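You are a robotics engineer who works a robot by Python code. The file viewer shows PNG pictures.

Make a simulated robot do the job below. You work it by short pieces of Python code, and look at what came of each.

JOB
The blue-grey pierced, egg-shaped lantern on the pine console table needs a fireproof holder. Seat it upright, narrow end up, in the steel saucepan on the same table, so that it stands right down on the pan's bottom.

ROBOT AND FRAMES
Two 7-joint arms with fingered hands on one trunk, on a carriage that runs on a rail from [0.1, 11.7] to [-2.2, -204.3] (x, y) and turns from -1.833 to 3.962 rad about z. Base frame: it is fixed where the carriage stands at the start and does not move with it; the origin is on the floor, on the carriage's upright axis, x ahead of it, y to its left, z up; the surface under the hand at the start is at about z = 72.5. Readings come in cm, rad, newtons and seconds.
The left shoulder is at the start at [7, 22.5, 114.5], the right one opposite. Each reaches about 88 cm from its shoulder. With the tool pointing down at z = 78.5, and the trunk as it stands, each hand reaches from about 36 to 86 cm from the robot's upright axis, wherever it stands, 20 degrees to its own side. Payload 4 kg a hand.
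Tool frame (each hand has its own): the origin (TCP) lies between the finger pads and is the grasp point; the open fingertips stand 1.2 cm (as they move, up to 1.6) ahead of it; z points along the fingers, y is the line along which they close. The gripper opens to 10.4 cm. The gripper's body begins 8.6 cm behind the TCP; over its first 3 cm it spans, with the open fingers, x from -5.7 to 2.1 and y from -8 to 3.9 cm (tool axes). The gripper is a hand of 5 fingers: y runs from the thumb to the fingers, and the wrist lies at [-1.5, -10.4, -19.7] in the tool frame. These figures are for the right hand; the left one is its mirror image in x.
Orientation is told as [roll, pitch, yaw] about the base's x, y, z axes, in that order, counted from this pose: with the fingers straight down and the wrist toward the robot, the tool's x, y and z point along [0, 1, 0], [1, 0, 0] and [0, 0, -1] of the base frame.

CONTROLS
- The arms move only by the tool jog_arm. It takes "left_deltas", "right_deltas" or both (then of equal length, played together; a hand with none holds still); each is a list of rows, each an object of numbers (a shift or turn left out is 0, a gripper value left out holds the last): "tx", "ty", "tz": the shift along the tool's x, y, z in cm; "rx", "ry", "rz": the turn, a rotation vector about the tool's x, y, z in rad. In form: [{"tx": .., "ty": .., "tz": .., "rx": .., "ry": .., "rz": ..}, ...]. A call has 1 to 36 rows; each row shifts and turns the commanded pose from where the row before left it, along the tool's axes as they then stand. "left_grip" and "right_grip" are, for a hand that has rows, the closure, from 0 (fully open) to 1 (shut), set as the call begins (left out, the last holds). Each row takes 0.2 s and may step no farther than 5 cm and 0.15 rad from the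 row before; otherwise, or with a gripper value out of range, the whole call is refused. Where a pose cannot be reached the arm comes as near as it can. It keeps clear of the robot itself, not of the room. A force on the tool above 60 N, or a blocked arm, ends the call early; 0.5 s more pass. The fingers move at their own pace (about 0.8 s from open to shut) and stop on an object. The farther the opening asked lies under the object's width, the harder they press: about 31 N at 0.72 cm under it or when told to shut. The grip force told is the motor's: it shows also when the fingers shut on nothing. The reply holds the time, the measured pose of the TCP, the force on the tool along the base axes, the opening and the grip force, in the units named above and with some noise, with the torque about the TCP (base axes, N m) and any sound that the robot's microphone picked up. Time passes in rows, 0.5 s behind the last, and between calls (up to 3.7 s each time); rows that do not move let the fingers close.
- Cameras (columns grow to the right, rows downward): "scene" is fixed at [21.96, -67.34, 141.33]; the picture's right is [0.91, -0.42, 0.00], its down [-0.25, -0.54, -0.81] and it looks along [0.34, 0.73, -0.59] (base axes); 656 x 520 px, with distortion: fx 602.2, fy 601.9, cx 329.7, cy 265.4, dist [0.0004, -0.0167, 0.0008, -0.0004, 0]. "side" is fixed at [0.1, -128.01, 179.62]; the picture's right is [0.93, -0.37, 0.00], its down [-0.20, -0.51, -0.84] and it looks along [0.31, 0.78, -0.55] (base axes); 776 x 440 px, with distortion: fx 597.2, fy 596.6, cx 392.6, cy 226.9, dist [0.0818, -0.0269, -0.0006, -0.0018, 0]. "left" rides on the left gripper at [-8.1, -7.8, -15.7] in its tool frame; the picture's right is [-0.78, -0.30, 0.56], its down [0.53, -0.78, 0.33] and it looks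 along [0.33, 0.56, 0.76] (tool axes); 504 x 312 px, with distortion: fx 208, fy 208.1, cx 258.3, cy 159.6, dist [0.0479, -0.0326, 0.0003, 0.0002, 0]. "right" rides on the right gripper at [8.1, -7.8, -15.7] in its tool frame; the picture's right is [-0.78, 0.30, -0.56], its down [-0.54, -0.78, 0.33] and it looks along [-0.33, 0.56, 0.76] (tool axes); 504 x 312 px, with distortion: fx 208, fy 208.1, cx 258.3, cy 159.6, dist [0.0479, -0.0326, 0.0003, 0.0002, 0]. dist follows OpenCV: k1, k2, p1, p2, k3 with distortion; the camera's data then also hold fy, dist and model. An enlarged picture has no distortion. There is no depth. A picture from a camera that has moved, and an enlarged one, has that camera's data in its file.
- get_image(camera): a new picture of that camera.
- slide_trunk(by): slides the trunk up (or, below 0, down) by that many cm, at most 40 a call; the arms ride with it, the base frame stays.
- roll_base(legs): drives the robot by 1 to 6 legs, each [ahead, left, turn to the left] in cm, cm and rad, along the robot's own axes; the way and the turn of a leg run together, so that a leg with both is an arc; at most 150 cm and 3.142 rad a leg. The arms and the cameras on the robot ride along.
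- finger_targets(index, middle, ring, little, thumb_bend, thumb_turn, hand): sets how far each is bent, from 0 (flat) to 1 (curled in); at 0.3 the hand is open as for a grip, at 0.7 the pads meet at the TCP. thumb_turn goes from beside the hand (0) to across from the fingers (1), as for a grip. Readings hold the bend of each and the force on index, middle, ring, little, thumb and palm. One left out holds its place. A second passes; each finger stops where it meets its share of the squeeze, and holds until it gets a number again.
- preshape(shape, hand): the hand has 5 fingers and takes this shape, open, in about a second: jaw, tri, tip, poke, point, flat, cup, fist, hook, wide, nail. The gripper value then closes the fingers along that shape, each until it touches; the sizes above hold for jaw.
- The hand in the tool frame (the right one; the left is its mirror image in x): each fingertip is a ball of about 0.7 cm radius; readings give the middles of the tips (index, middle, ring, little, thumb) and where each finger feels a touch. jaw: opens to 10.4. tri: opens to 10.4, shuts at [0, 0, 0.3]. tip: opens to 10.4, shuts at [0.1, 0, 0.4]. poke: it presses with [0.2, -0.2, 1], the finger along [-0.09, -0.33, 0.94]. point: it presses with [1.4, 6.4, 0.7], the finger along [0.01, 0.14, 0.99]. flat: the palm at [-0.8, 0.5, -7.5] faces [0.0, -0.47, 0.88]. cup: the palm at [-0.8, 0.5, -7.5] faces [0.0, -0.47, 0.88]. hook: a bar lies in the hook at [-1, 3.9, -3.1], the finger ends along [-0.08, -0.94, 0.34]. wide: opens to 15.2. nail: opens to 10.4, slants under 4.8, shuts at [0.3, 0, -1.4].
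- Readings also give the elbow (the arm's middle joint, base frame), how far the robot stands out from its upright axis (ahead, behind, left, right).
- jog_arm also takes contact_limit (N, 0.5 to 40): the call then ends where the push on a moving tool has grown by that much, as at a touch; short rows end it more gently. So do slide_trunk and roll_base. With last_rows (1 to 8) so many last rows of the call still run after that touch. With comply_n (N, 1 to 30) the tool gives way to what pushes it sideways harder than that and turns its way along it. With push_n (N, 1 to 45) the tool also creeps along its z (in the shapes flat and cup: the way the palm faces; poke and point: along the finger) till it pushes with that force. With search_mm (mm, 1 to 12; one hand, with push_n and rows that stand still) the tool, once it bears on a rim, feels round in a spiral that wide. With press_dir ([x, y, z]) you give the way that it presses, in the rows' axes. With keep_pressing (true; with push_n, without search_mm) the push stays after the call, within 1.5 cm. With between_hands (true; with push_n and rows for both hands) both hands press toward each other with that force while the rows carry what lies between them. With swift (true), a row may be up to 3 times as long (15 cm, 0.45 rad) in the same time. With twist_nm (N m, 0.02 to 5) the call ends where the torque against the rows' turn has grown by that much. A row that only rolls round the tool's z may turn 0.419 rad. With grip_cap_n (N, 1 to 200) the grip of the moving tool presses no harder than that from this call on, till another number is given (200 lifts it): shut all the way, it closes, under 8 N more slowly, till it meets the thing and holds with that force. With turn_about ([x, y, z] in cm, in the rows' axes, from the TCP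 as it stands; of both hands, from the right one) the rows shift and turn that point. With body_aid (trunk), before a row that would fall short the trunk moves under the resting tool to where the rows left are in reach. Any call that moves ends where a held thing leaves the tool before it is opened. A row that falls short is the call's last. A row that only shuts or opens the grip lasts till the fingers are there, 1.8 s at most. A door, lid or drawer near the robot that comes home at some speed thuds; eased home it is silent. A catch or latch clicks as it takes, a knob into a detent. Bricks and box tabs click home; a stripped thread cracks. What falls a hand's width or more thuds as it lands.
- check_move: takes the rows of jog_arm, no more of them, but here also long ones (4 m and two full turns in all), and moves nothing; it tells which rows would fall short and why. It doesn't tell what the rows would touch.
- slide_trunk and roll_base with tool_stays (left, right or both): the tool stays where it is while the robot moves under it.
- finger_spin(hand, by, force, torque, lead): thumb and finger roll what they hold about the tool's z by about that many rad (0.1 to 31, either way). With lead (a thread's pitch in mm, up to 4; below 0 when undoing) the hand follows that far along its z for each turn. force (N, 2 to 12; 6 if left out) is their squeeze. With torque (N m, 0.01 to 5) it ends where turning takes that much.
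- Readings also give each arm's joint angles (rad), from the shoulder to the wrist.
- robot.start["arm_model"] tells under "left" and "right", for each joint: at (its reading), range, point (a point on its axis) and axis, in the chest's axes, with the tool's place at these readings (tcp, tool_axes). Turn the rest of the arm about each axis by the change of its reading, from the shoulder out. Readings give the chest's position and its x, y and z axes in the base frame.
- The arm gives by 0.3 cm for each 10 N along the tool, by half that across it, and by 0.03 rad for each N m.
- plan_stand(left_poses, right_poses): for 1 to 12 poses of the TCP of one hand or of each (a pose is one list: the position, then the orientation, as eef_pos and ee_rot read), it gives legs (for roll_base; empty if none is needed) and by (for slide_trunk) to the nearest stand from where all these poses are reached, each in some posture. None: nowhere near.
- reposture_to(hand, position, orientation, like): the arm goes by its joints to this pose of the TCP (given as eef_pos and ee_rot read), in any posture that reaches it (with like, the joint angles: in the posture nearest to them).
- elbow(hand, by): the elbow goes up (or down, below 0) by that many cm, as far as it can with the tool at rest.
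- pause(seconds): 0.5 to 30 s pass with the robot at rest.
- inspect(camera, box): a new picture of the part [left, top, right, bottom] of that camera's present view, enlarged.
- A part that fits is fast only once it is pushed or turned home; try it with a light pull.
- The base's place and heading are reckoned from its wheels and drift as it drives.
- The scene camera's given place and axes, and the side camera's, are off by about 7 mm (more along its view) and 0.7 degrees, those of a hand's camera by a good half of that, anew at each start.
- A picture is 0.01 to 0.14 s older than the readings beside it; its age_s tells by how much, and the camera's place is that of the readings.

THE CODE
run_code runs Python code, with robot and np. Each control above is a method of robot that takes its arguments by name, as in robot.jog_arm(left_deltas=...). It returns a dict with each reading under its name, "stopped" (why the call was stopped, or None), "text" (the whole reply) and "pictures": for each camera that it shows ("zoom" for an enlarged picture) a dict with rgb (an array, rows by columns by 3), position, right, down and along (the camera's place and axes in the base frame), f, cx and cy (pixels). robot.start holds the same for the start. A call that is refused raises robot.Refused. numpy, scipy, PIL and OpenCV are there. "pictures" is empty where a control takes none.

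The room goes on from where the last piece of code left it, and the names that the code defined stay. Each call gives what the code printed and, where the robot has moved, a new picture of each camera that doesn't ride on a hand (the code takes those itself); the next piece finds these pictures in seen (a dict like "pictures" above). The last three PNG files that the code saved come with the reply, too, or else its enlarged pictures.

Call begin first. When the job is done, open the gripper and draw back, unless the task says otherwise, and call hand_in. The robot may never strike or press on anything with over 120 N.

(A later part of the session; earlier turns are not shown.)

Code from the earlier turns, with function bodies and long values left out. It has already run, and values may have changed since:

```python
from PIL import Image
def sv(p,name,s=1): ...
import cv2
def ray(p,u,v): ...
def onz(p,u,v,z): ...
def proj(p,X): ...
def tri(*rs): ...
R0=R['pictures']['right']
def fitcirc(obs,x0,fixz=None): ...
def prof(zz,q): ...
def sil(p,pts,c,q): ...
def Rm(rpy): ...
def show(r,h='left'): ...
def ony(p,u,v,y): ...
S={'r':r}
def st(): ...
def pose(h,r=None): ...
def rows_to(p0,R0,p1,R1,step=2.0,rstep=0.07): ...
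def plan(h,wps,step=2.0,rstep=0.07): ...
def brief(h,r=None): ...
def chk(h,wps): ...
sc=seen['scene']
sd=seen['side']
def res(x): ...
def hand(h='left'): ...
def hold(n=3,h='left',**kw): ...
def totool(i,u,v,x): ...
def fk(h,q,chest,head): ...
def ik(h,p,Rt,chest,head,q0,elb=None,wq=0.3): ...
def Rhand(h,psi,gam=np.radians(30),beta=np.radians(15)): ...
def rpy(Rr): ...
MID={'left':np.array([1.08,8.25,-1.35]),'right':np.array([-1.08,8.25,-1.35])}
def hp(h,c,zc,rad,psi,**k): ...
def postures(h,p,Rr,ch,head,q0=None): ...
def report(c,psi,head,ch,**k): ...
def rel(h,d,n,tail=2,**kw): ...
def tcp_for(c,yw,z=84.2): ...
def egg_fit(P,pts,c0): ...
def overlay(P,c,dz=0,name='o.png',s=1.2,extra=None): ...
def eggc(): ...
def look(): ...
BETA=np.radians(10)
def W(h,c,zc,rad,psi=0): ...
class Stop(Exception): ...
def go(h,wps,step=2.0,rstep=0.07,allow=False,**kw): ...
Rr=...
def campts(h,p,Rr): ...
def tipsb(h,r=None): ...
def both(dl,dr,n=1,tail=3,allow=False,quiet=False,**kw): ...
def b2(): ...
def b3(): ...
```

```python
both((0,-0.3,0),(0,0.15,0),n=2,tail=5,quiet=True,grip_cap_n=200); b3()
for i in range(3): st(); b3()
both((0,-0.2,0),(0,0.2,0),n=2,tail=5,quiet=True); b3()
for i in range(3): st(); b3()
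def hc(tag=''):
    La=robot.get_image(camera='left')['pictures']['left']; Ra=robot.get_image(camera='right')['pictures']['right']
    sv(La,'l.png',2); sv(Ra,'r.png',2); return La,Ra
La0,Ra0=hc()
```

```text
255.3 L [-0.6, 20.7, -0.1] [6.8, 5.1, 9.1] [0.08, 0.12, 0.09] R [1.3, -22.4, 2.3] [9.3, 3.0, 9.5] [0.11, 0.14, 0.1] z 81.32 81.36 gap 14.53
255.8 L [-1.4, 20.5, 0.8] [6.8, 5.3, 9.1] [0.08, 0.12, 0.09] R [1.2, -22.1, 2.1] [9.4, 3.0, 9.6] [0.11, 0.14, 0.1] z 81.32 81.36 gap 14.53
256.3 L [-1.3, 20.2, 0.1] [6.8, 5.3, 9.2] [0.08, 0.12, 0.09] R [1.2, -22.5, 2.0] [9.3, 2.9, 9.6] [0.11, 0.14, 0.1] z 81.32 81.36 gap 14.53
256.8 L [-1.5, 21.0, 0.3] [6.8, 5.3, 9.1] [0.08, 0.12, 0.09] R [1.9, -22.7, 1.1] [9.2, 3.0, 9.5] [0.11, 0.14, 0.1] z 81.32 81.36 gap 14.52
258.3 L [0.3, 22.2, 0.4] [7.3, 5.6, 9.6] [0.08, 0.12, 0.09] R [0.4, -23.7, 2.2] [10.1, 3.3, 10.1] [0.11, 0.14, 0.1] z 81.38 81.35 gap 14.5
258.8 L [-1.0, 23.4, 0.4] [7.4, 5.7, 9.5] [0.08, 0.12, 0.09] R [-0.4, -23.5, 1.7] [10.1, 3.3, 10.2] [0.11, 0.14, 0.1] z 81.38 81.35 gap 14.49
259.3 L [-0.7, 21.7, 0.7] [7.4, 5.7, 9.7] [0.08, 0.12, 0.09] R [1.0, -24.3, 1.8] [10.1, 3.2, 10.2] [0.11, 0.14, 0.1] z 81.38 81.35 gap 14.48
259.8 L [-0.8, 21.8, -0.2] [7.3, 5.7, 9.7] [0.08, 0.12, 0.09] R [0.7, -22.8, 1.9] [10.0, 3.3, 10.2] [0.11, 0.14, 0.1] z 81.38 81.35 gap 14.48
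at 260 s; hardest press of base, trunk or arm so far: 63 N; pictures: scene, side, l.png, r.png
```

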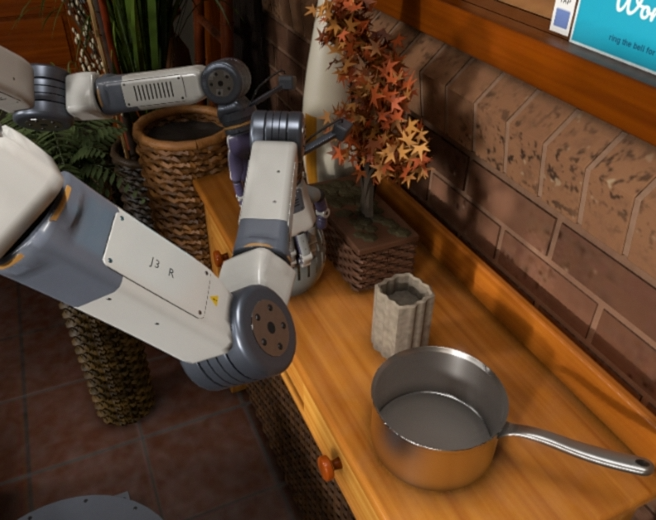

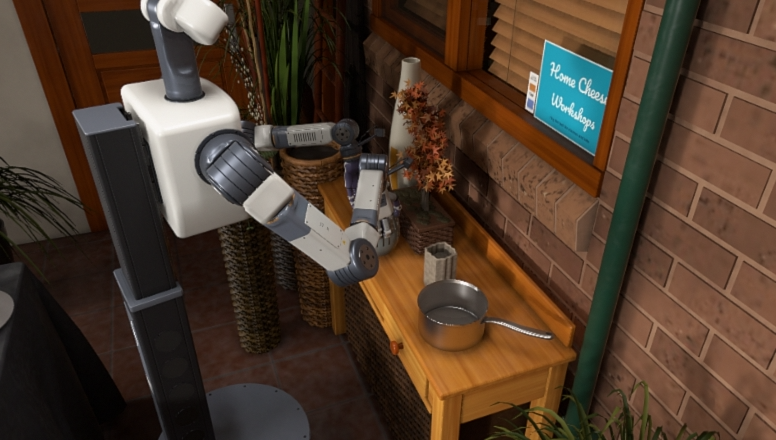

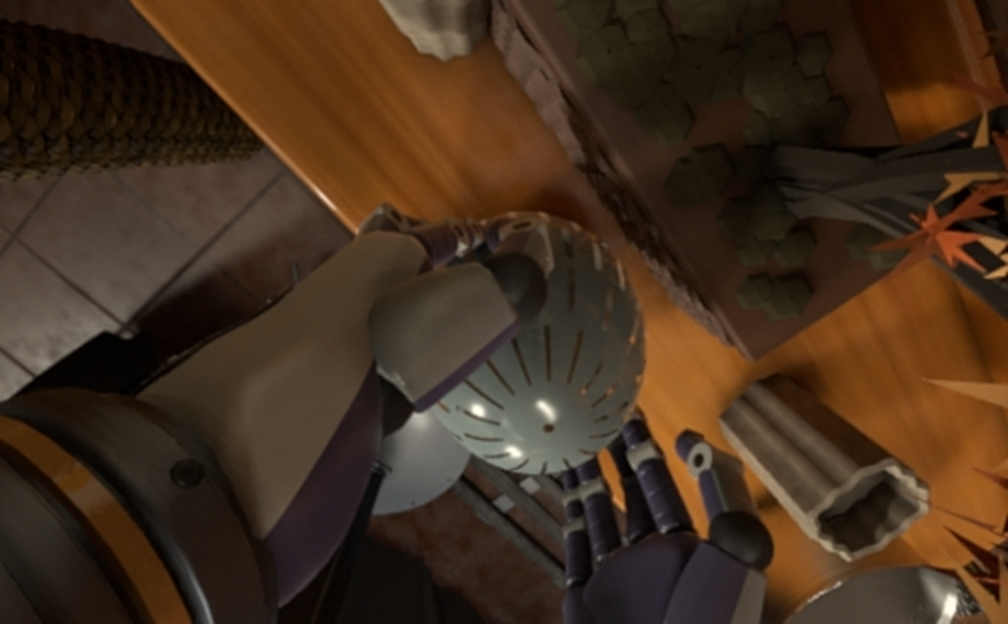

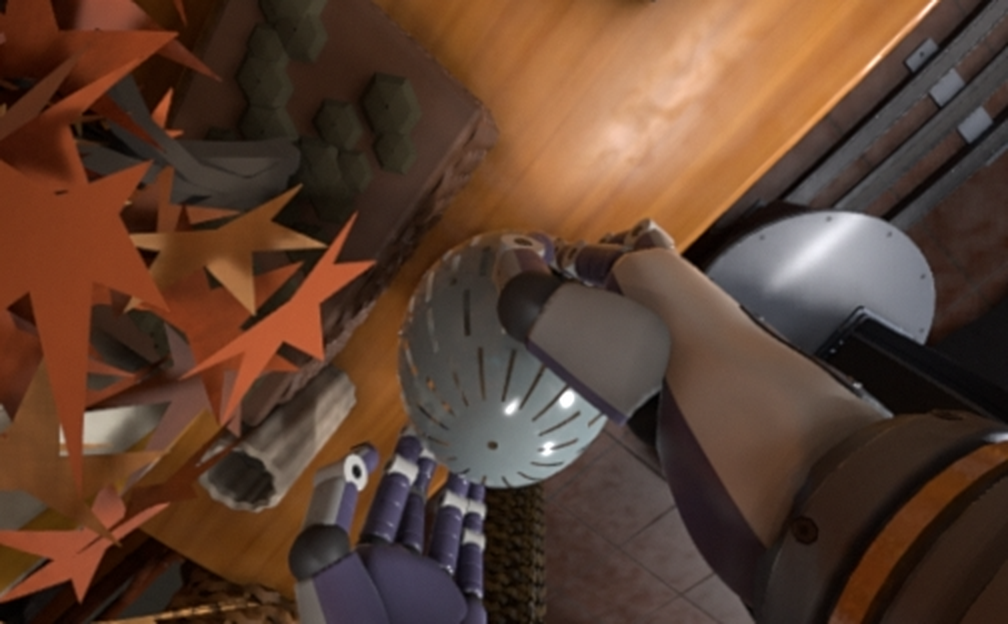

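```python
def mf(sec=1.0):
    S['r']=r=robot.pause(seconds=sec); return np.array(r['left_mean force']),np.array(r['right_mean force'])
a,b=mf(); print('sum',(a+b).round(2))
for i in range(3):
    S['r']=robot.slide_trunk(by=0.5); b3()
    if S['r']['stopped']: raise Stop(S['r']['stopped'])
    a,b=mf(); print('sum',(a+b).round(2))
La1,Ra1=hc()
```

```text
sum [-0.27 -1.42  2.34]
261.6 L [-1.3, 23.5, -2.5] [7.3, 6.2, 9.2] [0.07, 0.11, 0.08] R [0.0, -22.7, -2.0] [9.6, 3.1, 9.3] [0.1, 0.14, 0.1] z 81.64 81.64 gap 14.5
sum [-0.39 -0.29 -5.38]
263.3 L [-1.0, 22.3, -3.1] [7.3, 6.1, 9.1] [0.07, 0.11, 0.08] R [1.1, -23.0, -3.6] [9.7, 3.0, 9.1] [0.1, 0.14, 0.1] z 82.26 82.01 gap 14.53
sum [ 0.19 -0.19 -5.36]
265.2 L [-1.5, 23.0, -2.2] [7.1, 5.9, 9.3] [0.07, 0.11, 0.08] R [0.0, -22.0, -2.6] [9.8, 2.9, 9.0] [0.1, 0.14, 0.1] z 82.64 82.64 gap 14.52
sum [ 0.36 -0.06 -5.33]
at 266 s; hardest press of base, trunk or arm so far: 63 N; pictures: scene, side, l.png, r.png
```

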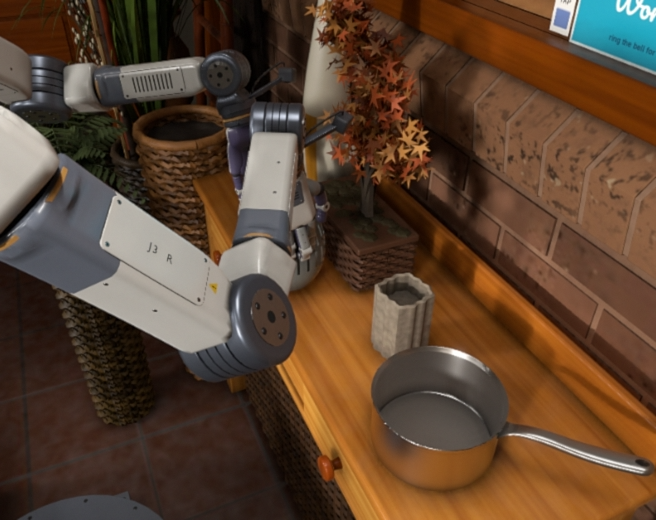

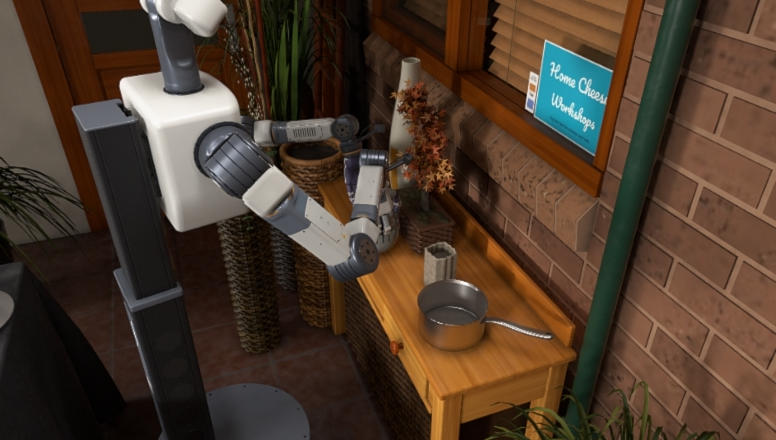

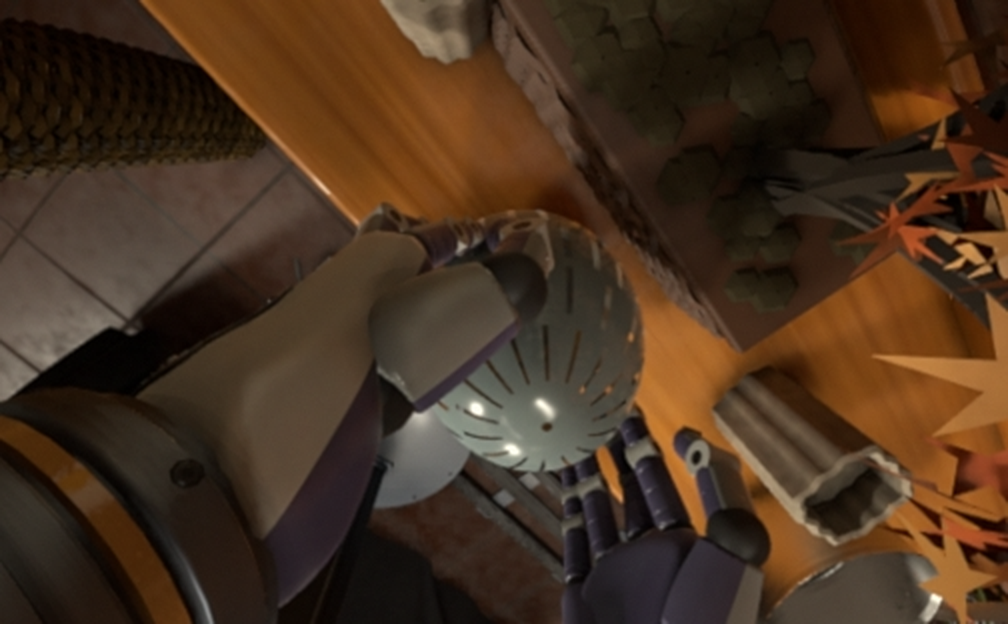

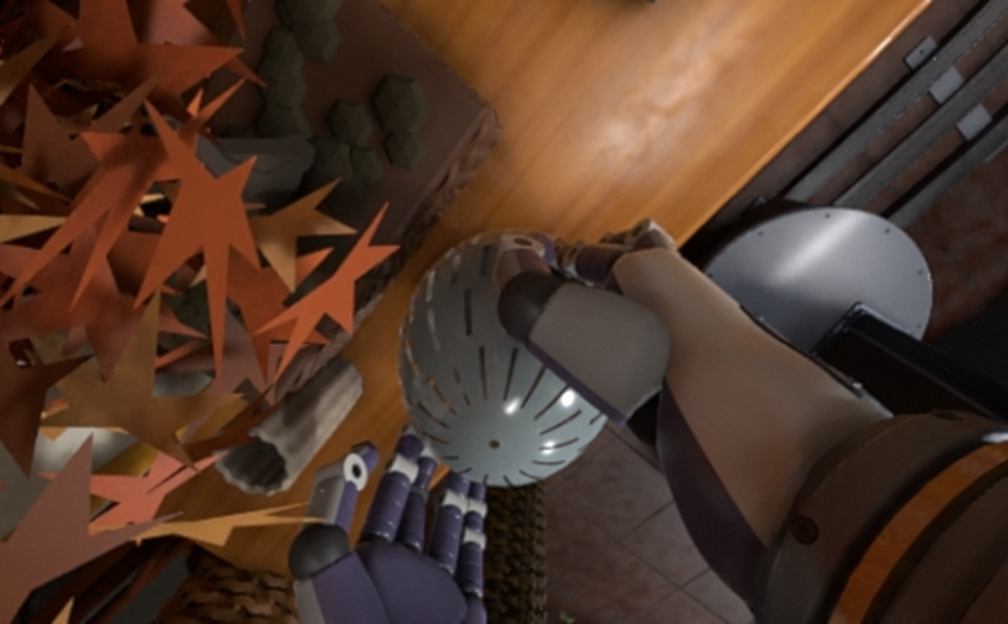

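```python
def apexpx(P,guess):
    g=cv2.cvtColor(np.asarray(P['rgb']).astype(np.uint8),cv2.COLOR_RGB2GRAY).astype(float)
    u,v=int(round(guess[0])),int(round(guess[1])); w=5
    pt=g[v-w:v+w+1,u-w:u+w+1]; bg=cv2.medianBlur(g.astype(np.uint8),9)[v-w:v+w+1,u-w:u+w+1]
    d=np.clip(bg-pt-0.4*(bg-pt).max(),0,None); yy,xx=np.mgrid[-w:w+1,-w:w+1]
    return np.array([u+(d*xx).sum()/d.sum(),v+(d*yy).sum()/d.sum()])
def apex_now(La,Ra):
    a=apexpx(La,(273.5,213)); b=apexpx(Ra,(247,221.5)); X,e=tri(ray(La,*a),ray(Ra,*b)); return a.round(2),b.round(2),X.round(2),e
print(apex_now(La0,Ra0)); print(apex_now(La1,Ra1))
both((0,-0.3,0),(0,0.3,0),n=3,tail=3,quiet=True); b3()
La2,Ra2=hc(); print(apex_now(La2,Ra2))
a,b=mf(10); print('sum',(a+b).round(2)); b3()
La3,Ra3=hc(); print(apex_now(La3,Ra3))
```

```text
(array([273.76, 213.69]), array([246.15, 222.27]), array([52.83, 17.36, 89.72]), [0.23, 0.23])
(array([272.91, 213.06]), array([246.96, 221.76]), array([52.88, 17.4 , 91.02]), [0.32, 0.32])
267.5 L [-1.3, 24.6, -2.2] [7.6, 7.2, 9.4] [0.07, 0.11, 0.08] R [0.3, -24.8, -2.6] [10.3, 3.4, 9.8] [0.1, 0.13, 0.1] z 82.66 82.54 gap 14.39
(array([272.  , 212.43]), array([247.62, 221.06]), array([52.81, 17.46, 90.89]), [0.26, 0.26])
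sum [-0.08 -0.08 -5.55]
277.5 L [-1.3, 24.1, -2.5] [7.7, 7.2, 9.4] [0.07, 0.11, 0.08] R [1.3, -25.1, -3.4] [10.3, 3.4, 9.9] [0.1, 0.13, 0.1] z 82.67 82.55 gap 14.39
(array([271.93, 212.43]), array([247.62, 221.05]), array([52.81, 17.47, 90.89]), [0.26, 0.26])
at 278 s; hardest press of base, trunk or arm so far: 63 N; pictures: scene, side, l.png, r.png
```

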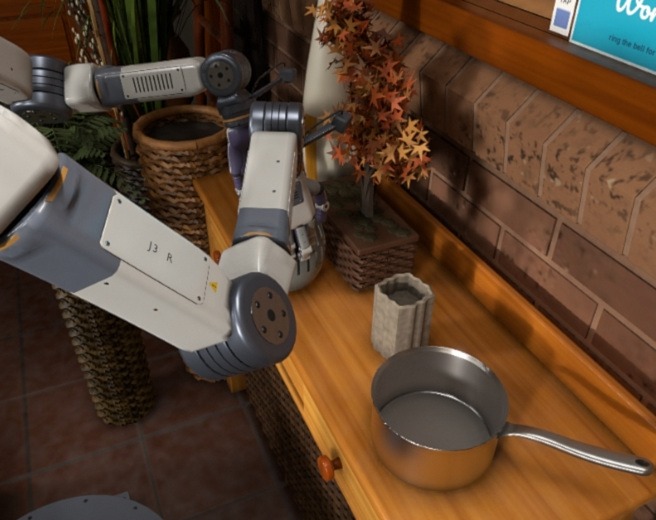

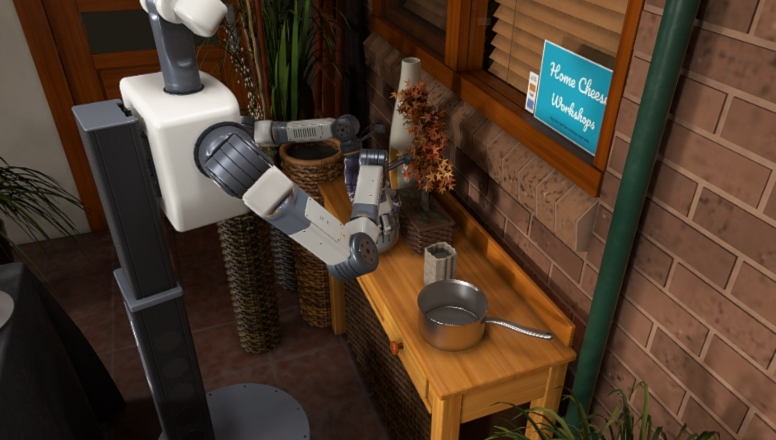

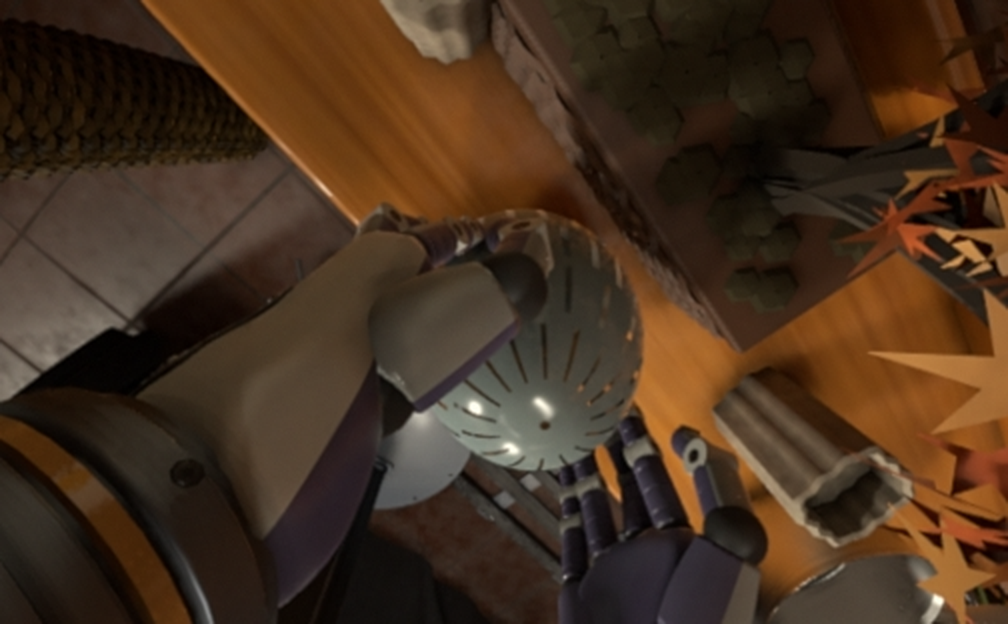

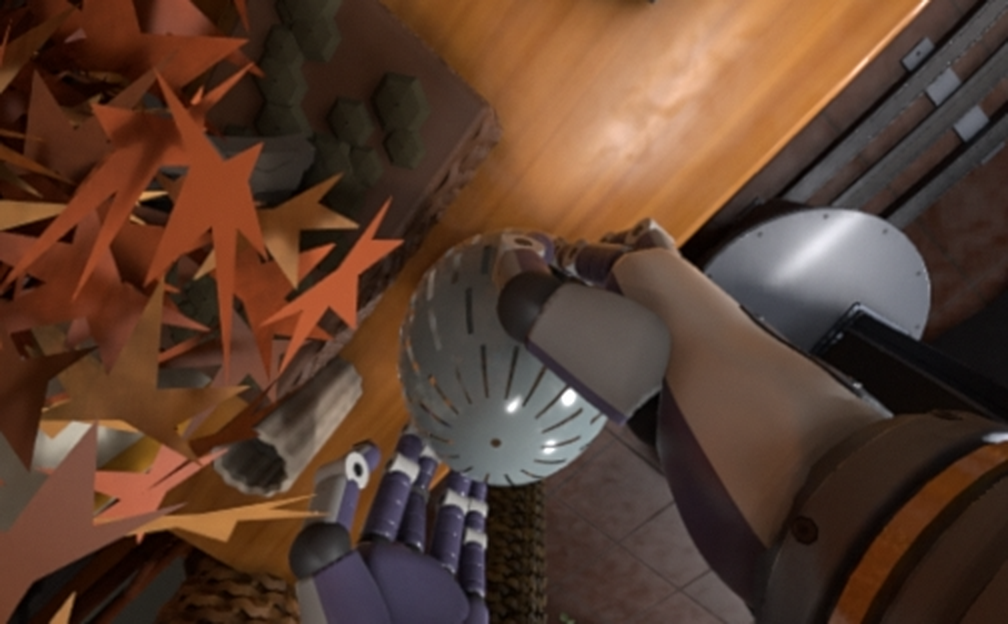

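```python
RC={h:Rhand(h,0,beta=BETA) for h in ('left','right')}
def both(dl,dr,n=1,tail=3,allow=False,**kw):
    a={}
    for h,d in (('left',dl),('right',dr)):
        t=RC[h].T@np.array(d,float)/n
        a[h+'_deltas']=[dict(tx=float(t[0]),ty=float(t[1]),tz=float(t[2]))]*n+[dict(tz=0.0)]*tail
    c=robot.check_move(**a)['text']
    if 'fall short' in c: raise Stop(c)
    r=robot.jog_arm(**a,**kw); S['r']=r; b3()
    if r['stopped'] and not allow: raise Stop(r['stopped'])
    return r
def roll_y(dy,**kw):
    hd=S['r']['robot x, y, heading'][2]
    S['r']=r=robot.roll_base(legs=[[dy*np.sin(hd),dy*np.cos(hd),0]],**kw); b3(); print(r['robot x, y, heading'],r['stopped'])
    if r['stopped']: raise Stop(r['stopped'])
both((-3.2,0,0),(-3.2,0,0),n=12)
La,Ra=hc(); print(apex_now(La,Ra))
roll_y(-5,contact_limit=7)
La,Ra=hc(); print(apex_now(La,Ra))
```

```text
280.6 L [-0.9, 25.2, -1.9] [7.8, 7.6, 9.3] [0.06, 0.1, 0.08] R [1.3, -25.5, -2.7] [10.6, 3.8, 9.8] [0.1, 0.13, 0.09] z 82.82 82.62 gap 14.37
(array([272.13, 211.78]), array([248.66, 220.49]), array([49.76, 17.37, 91.12]), [0.4, 0.4])
283.2 L [-1.1, 25.2, -2.5] [7.8, 7.4, 9.3] [0.06, 0.1, 0.08] R [1.0, -25.4, -3.3] [10.6, 3.9, 9.8] [0.1, 0.13, 0.09] z 82.98 82.49 gap 14.24
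[-0.62, -5.25, 0.201] None
(array([272.11, 211.77]), array([248.62, 220.47]), array([49.6 , 12.38, 91.04]), [0.4, 0.4])
at 283 s; hardest press of base, trunk or arm so far: 63 N; pictures: scene, side, l.png, r.png
```

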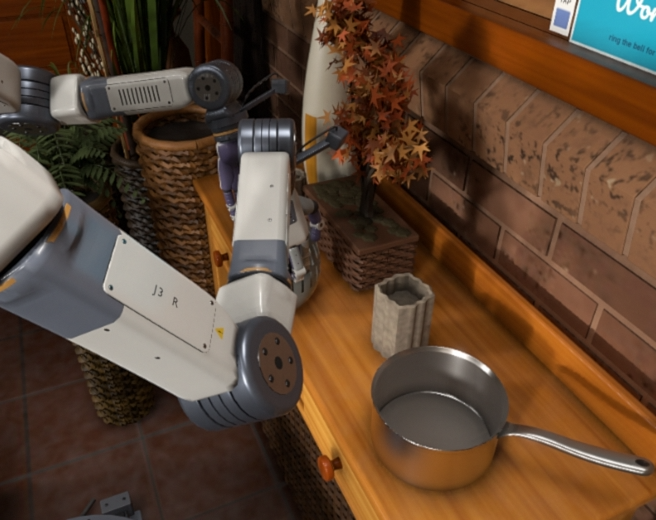

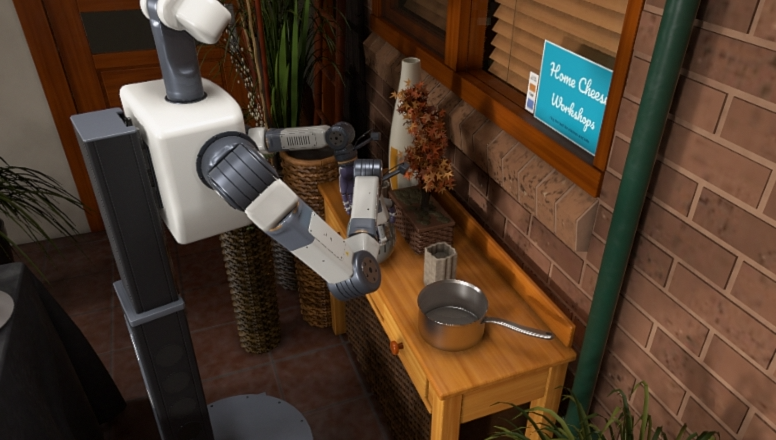

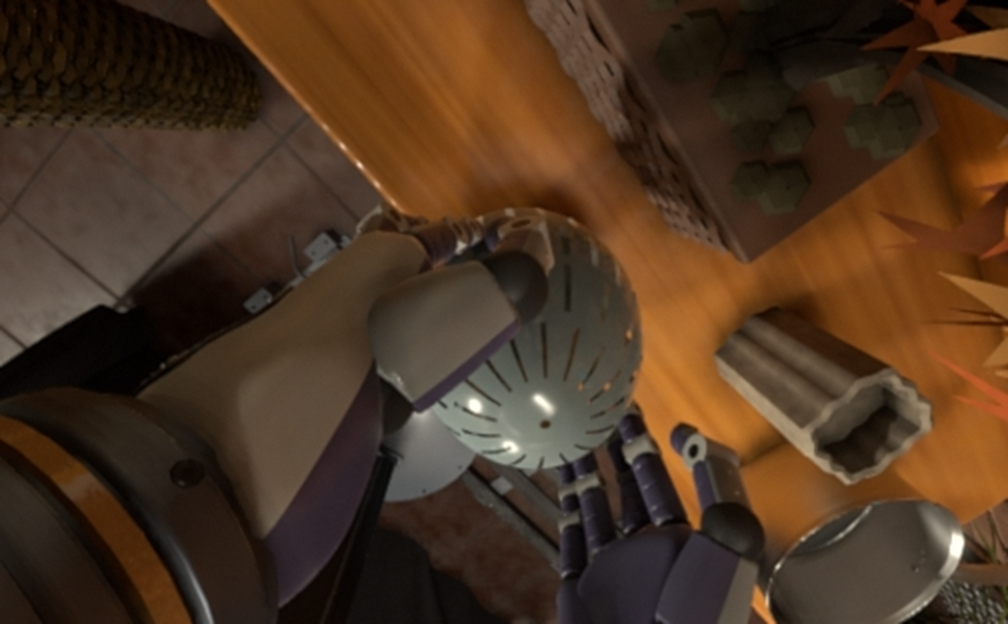

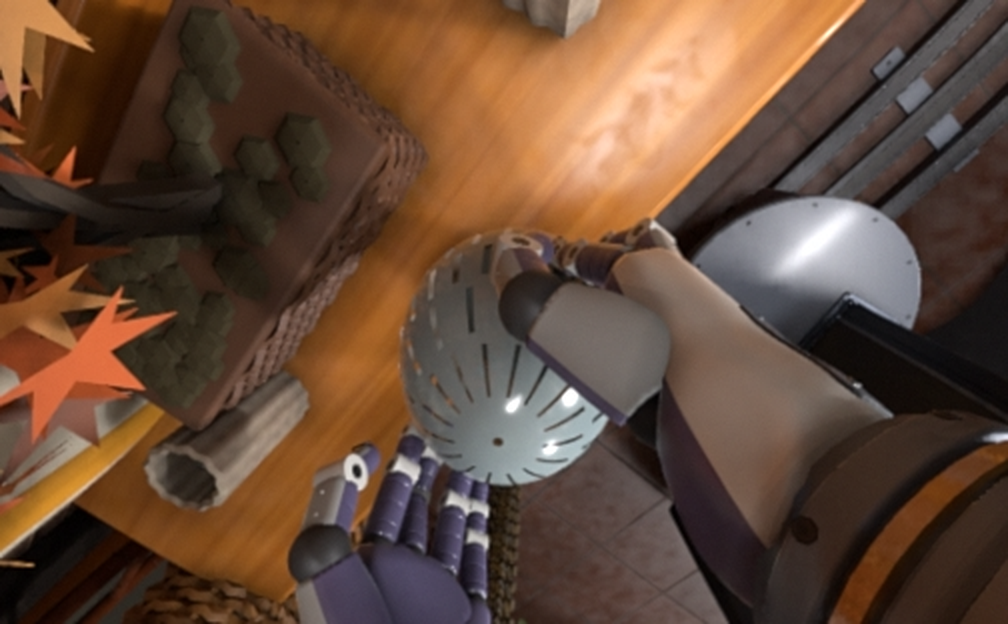

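```python
print('pot base',onz(Rr,365/2,350/2,0) if isinstance(Rr,dict) else None)
Rg_=None
import builtins
print([k for k,v in globals().items() if isinstance(v,dict) and 'rgb' in v])
# camera pose of the earlier right-hand picture, rebuilt from its reading
Rq=Rm((0.001,0.006,-0.899)); Tq=np.array([30.03,-58.35,92.04]); R00=Rm((-0.002,0,0.001))
Pq=dict(R0); Pq['position']=Tq+Rq@np.array([8.1,-7.8,-15.7])
for k in ('right','down','along'): Pq[k]=Rq@R00.T@np.array(R0[k])
print('cam',Pq['position'])
print('pot base pts',[onz(Pq,u/2,v/2,0).round(0) for u,v in [(320,310),(360,352),(410,340)]])
for zz in (30,40,50): print(zz,'rim',[onz(Pq,u/2,v/2,zz).round(0) for u,v in [(347,230),(400,297),(460,305),(495,265)]])
for zz in (60,70,80): print(zz,'leaf tips',[onz(Pq,u/2,v/2,zz).round(0) for u,v in [(120,165),(160,212),(315,248),(450,400),(420,290),(480,20)]])
for zz in (60,70,80,90,100): print(zz,'side',[onz(sd,u,v,zz).round(0) for u,v in [(490,438),(520,407),(575,388),(640,382),(700,415)]])
G=robot.inspect(camera='side',box=[470,320,776,440])['pictures']['zoom']; sv(G,'a.png',1.3)
print(S['r']['right_elbow'],S['r']['left_elbow'])
```

```text
pot base None
['Z1', 'Z2', 'Z3', 'Z4', 'L0', 'R0', 'zl', 'Z5', 'A', 'B', 'P', 'Z6', 'side0', 'scene0', 'sc', 'sd', 'L1', 'zl1', 'L2', 'L3', 'L4', 'L5', 'L6', 'L7', 'P7', 'L8', 'P8', 'L9', 'A0', 'La', 'Lb', 'Lc', 'Ra', 'La0', 'Ra0', 'La1', 'Ra1', 'La2', 'Ra2', 'La3', 'Ra3']
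cam [ 31.56169951 -47.28717089 107.79460912]
pot base pts [array([ 63., -80.,   0.]), array([ 50., -85.,   0.]), array([ 48., -99.,   0.])]
30 rim [array([ 69., -82.,  30.]), array([ 53., -86.,  30.]), array([ 48., -99.,  30.]), array([  54., -113.,   30.])]
40 rim [array([ 64., -77.,  40.]), array([ 50., -81.,  40.]), array([ 45., -92.,  40.]), array([  52., -105.,   40.])]
50 rim [array([ 59., -73.,  50.]), array([ 47., -76.,  50.]), array([ 43., -86.,  50.]), array([ 49., -96.,  50.])]
60 leaf tips [array([ 65., -50.,  60.]), array([ 59., -52.,  60.]), array([ 53., -64.,  60.]), array([ 30., -72.,  60.]), array([ 45., -74.,  60.]), array([  94., -111.,   60.])]
70 leaf tips [array([ 58., -49.,  70.]), array([ 53., -51.,  70.]), array([ 49., -60.,  70.]), array([ 31., -67.,  70.]), array([ 42., -69.,  70.]), array([ 81., -97.,  70.])]
80 leaf tips [array([ 51., -49.,  80.]), array([ 48., -50.,  80.]), array([ 44., -57.,  80.]), array([ 31., -61.,  80.]), array([ 39., -63.,  80.]), array([ 68., -84.,  80.])]
60 side [array([ 56., -51.,  60.]), array([ 67., -46.,  60.]), array([ 84., -45.,  60.]), array([101., -50.,  60.]), array([107., -63.,  60.])]
70 side [array([ 51., -57.,  70.]), array([ 62., -52.,  70.]), array([ 77., -52.,  70.]), array([ 92., -56.,  70.]), array([ 98., -69.,  70.])]
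80 side [array([ 46., -64.,  80.]), array([ 56., -59.,  80.]), array([ 70., -59.,  80.]), array([ 84., -63.,  80.]), array([ 89., -74.,  80.])]
90 side [array([ 42., -70.,  90.]), array([ 50., -66.,  90.]), array([ 63., -66.,  90.]), array([ 75., -69.,  90.]), array([ 80., -79.,  90.])]
100 side [array([ 37., -77., 100.]), array([ 45., -73., 100.]), array([ 56., -73., 100.]), array([ 67., -76., 100.]), array([ 71., -85., 100.])]
[31.1, -27.03, 98.61] [17.46, 39.8, 104.35]
at 283 s; hardest press of base, trunk or arm so far: 63 N; pictures: a.png
```

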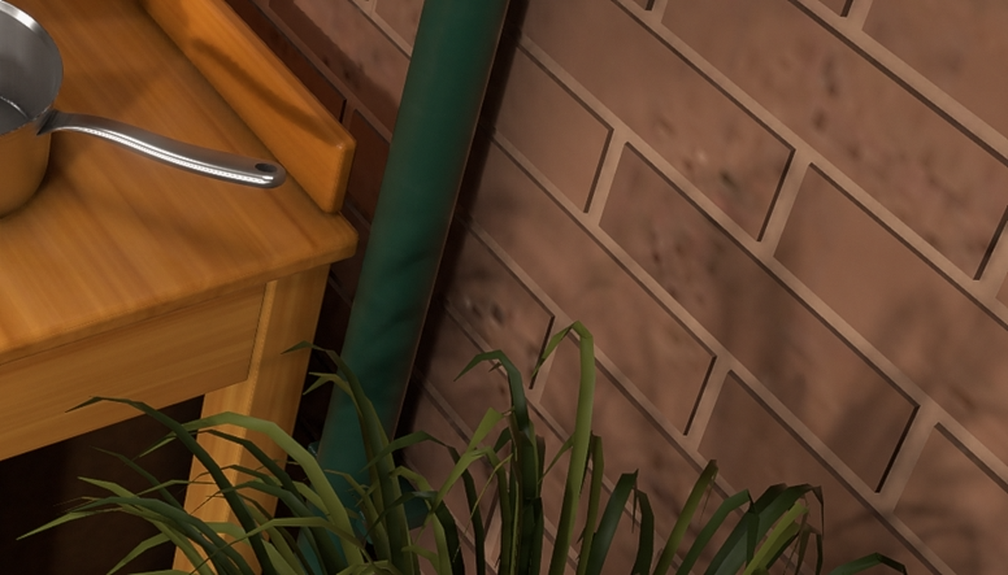

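```python
roll_y(-7.5,contact_limit=7)
roll_y(-7.5,contact_limit=7)
La,Ra=hc(); print(apex_now(La,Ra))
for by in (3,4,3.7):
    S['r']=robot.slide_trunk(by=by,contact_limit=8); b3()
    if S['r']['stopped']: raise Stop(S['r']['stopped'])
La,Ra=hc(); print(apex_now(La,Ra))
```

```text
287.5 L [-1.2, 8.9, 0.5] [2.5, 4.0, 2.5] [0.12, 0.17, 0.14] R [0.0, -10.7, 2.8] [5.9, 0.1, 5.8] [0.17, 0.16, 0.16] z 83.33 82.97 gap 14.27
[-0.35, -12.0, 0.199] stopped in leg 1: the force on the tool changed by as much as was asked; the commanded pose now lies on the row's line, as far along as the tool got
Traceback (most recent call last):
  File "code62", line 2, in <module>
    roll_y(-7.5,contact_limit=7)
    ~~~~~~^^^^^^^^^^^^^^^^^^^^^^
  File "code60", line 16, in roll_y
    if r['stopped']: raise Stop(r['stopped'])
                     ^^^^^^^^^^^^^^^^^^^^^^^^
Stop: stopped in leg 1: the force on the tool changed by as much as was asked; the commanded pose now lies on the row's line, as far along as the tool got
at 288 s; hardest press of base, trunk or arm so far: 63 N; pictures: scene, side
```

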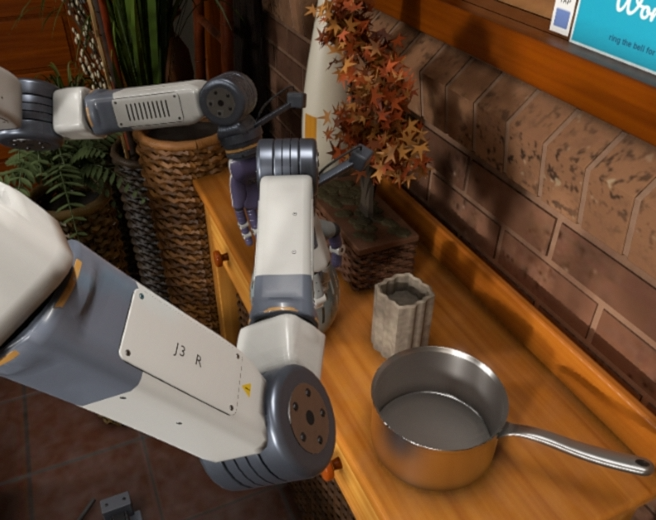

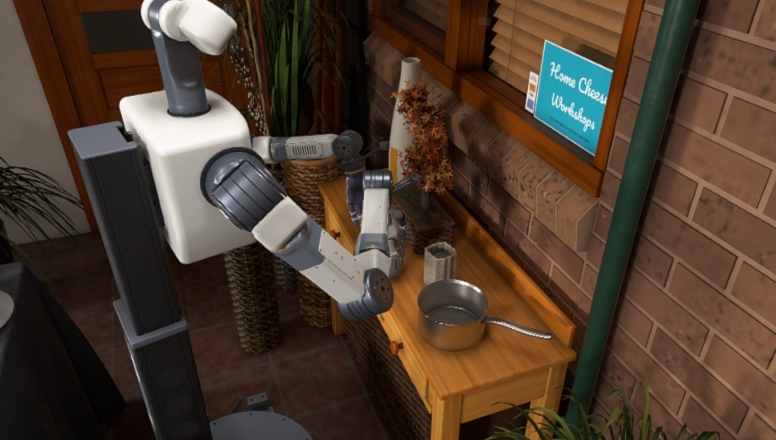

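```python
print(S['r']['text'])
La,Ra=hc()
G=robot.inspect(camera='scene',box=[220,0,460,360])['pictures']['zoom']; sv(G,'a.png',1.6)
```

```text
time_s: 287.5
left_eef_pos: [49.23, 6.64, 89.46]
left_ee_rot: [-0.273, 0.939, 1.346]
left_ft_force: [-1.2, 8.9, 0.5]
left_moment: [0.63, 0.02, -0.01]
left_gripper_width: 4.71
left_gripper_force: 4.8
left_shape: fingers
left_bend: [0.12, 0.17, 0.14, 0.0, 1.0, 0.13]
left_finger forces: [2.5, 4.0, 2.5, 0.0, 0.0, 0.1]
left_fingertips: [[-0.83, 8.33, -1.06], [0.98, 8.09, -1.38], [2.8, 8.18, -0.98], [4.67, 7.68, -3.85], [-3.69, 3.93, -4.47]]
left_touch: [[-0.57, 8.11, -0.58], [1.08, 8.21, -0.69], [2.61, 8.0, -0.61], -, -]
left_joint angles: [0.684, 0.613, -0.855, 1.719, 1.073, -1.443, 2.128]
left_elbow: [17.3, 32.81, 104.64]
right_eef_pos: [49.56, 3.35, 89.06]
right_ee_rot: [0.304, 0.933, -1.317]
right_ft_force: [0.0, -10.7, 2.8]
right_moment: [-0.76, 0.02, -0.06]
right_gripper_width: 4.59
right_gripper_force: 6.0
right_shape: fingers
right_bend: [0.17, 0.16, 0.16, 0.0, 1.0, 0.12]
right_finger forces: [5.9, 0.1, 5.8, 0.0, 0.0, 0.0]
right_fingertips: [[0.79, 7.72, -0.63], [-1.05, 8.27, -1.31], [-2.74, 7.95, -0.69], [-4.72, 7.83, -3.72], [3.68, 4.04, -4.43]]
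right_touch: [[0.67, 7.58, -0.22], -, [-2.58, 7.7, -0.32], -, -]
right_joint angles: [0.581, 0.195, -0.859, 1.721, 0.564, -1.58, 2.686]
right_elbow: [31.43, -34.29, 98.51]
trunk travel left (down, up): [-75.5, 18.5]
robot x, y, heading: [-0.35, -12.0, 0.199]
stands out: [58.8, 57.5, 48.8, 211.7]
chest position: [-0.28, -12.47, 125.96]
chest axes: [[0.9797, 0.2005, 0.0006], [-0.2005, 0.9797, 0.0002], [-0.0005, -0.0003, 1.0]]
hardest press of base, trunk or arm so far: 63 N
stops so far: 3
stopped in leg 1: the force on the tool changed by as much as was asked; the commanded pose now lies on the row's line, as far along as the tool got
at 288 s; hardest press of base, trunk or arm so far: 63 N; pictures: l.png, r.png, a.png
```

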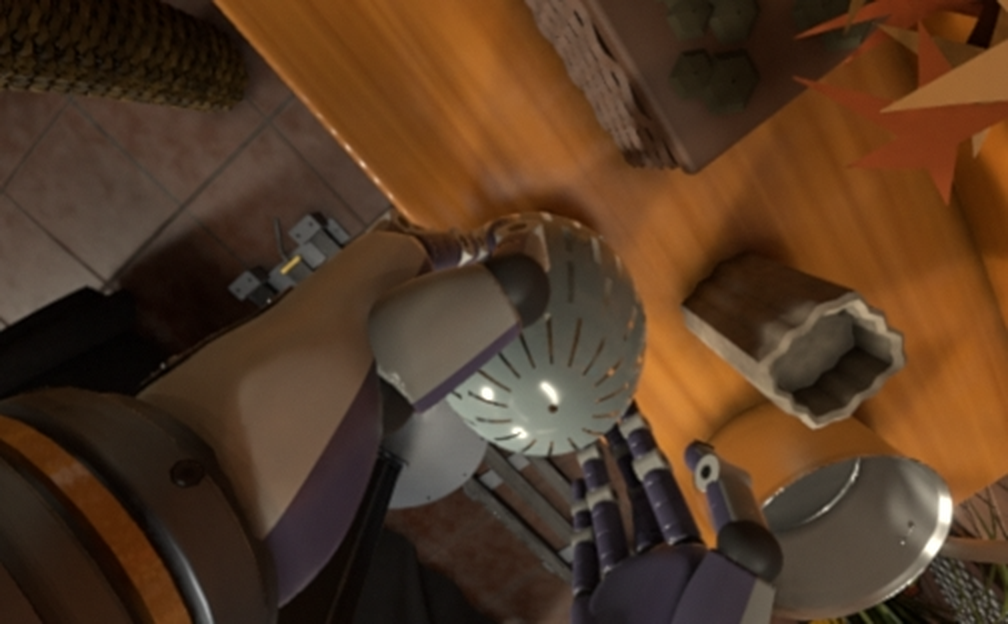

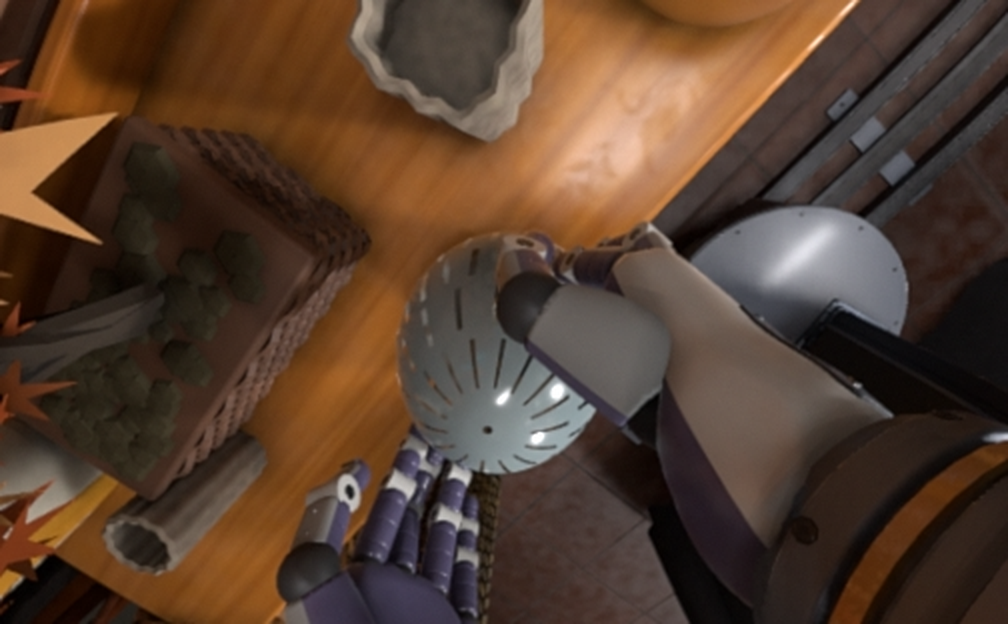

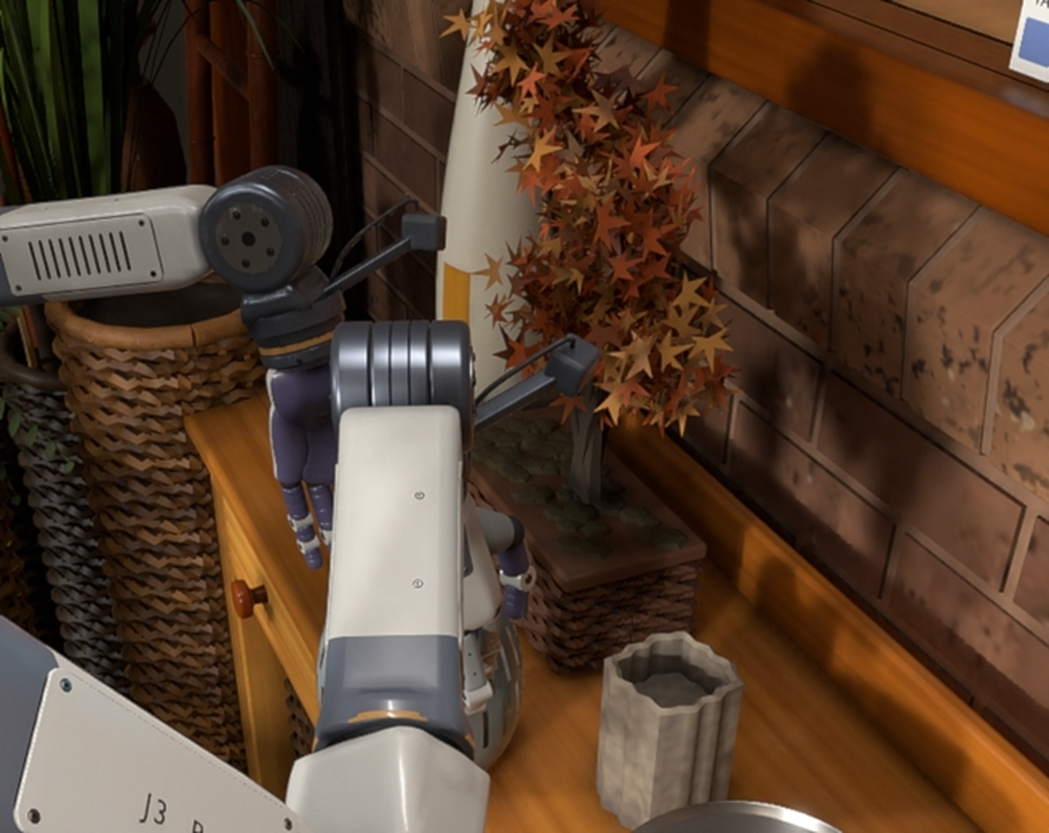

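```python
both((0,1.0,0),(0,-1.0,0),n=8)
both((0,2.0,0),(0,-2.0,0),n=4)
La,Ra=hc()
E2=np.array([49.6,5.0])
for h in ('left','right'): go(h,[W(h,(49,5),89,14)],1.2,0.04)
for h in ('left','right'):
    S['r']=robot.preshape(shape='wide',hand=h); st(); st()
    robot.finger_targets(thumb_bend=1.0,thumb_turn=0.4,hand=h); S['r']=robot.pause(seconds=2.5); hand(h)
    print((RC[h]@(np.array(S['r'][h+'_fingertips'])-MID[h]).T).T.round(2).tolist())
now=robot.get_image(camera='scene')['pictures']['scene']
a=cv2.cvtColor(np.asarray(sc['rgb']).astype(np.uint8),cv2.COLOR_RGB2GRAY); b=cv2.cvtColor(np.asarray(now['rgb']).astype(np.uint8),cv2.COLOR_RGB2GRAY)
Image.fromarray(np.stack([a,b,b],2)).resize((984,780)).save('d.png')
```

```text
290.3 L [0.1, 6.6, 0.7] [2.4, 0.1, 3.5] [0.17, 0.16, 0.2] R [1.2, -4.5, 0.7] [4.6, 0.0, 0.7] [0.2, 0.16, 0.19] z 83.45 83.2 gap 14.54
291.9 L [0.4, -0.1, 0.2] [0.0, 0.0, 0.1] [0.2, 0.16, 0.24] R [0.5, 0.8, -1.3] [0.1, 0.0, 0.0] [0.21, 0.16, 0.27] z 83.82 83.45 gap 17.14
left pos [48.93, 13.68, 95.51] rot [-0.335, 1.023, 1.28] F [0.1, -0.6, 0.5] M [0.02, 0.01, 0.02] w 4.48 gf 0.1 ff [0.0, 0.0, 0.0, 0.0, 0.0, 0.1] elbow [14.82, 36.74, 107.46] stopped None
right pos [48.92, -3.89, 95.48] rot [0.333, 1.02, -1.285] F [0.2, -0.5, 0.4] M [-0.01, 0.04, 0.02] w 4.15 gf 0.1 ff [0.1, 0.0, 0.0, 0.1, 0.0, 0.0] elbow [30.76, -41.15, 99.28] stopped None
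bend [0.14, 0.16, 0.13, 0.0, 1.0, 0.13] tips [[-0.62, 8.22, -1.4], [1.1, 8.33, -1.18], [2.83, 8.36, -1.74], [4.66, 7.73, -3.75], [-3.56, 4.08, -4.61]] 
touch None
[[1.67, 0.03, 0.35], [0.01, -0.11, -0.16], [-1.74, 0.39, -0.21], [-3.81, 1.82, 1.0], [3.66, 0.74, 5.97]]
bend [0.14, 0.16, 0.13, 0.0, 1.0, 0.13] tips [[0.63, 8.33, -1.49], [-1.08, 8.32, -1.35], [-2.7, 8.37, -1.67], [-4.69, 7.77, -3.73], [3.68, 4.01, -4.58]] 
touch None
[[1.68, -0.16, 0.3], [0.01, -0.04, -0.06], [-1.61, -0.34, -0.23], [-3.83, -1.82, 0.95], [3.77, -0.68, 6.03]]
at 307 s; hardest press of base, trunk or arm so far: 63 N; pictures: scene, side, l.png, r.png, d.png
```

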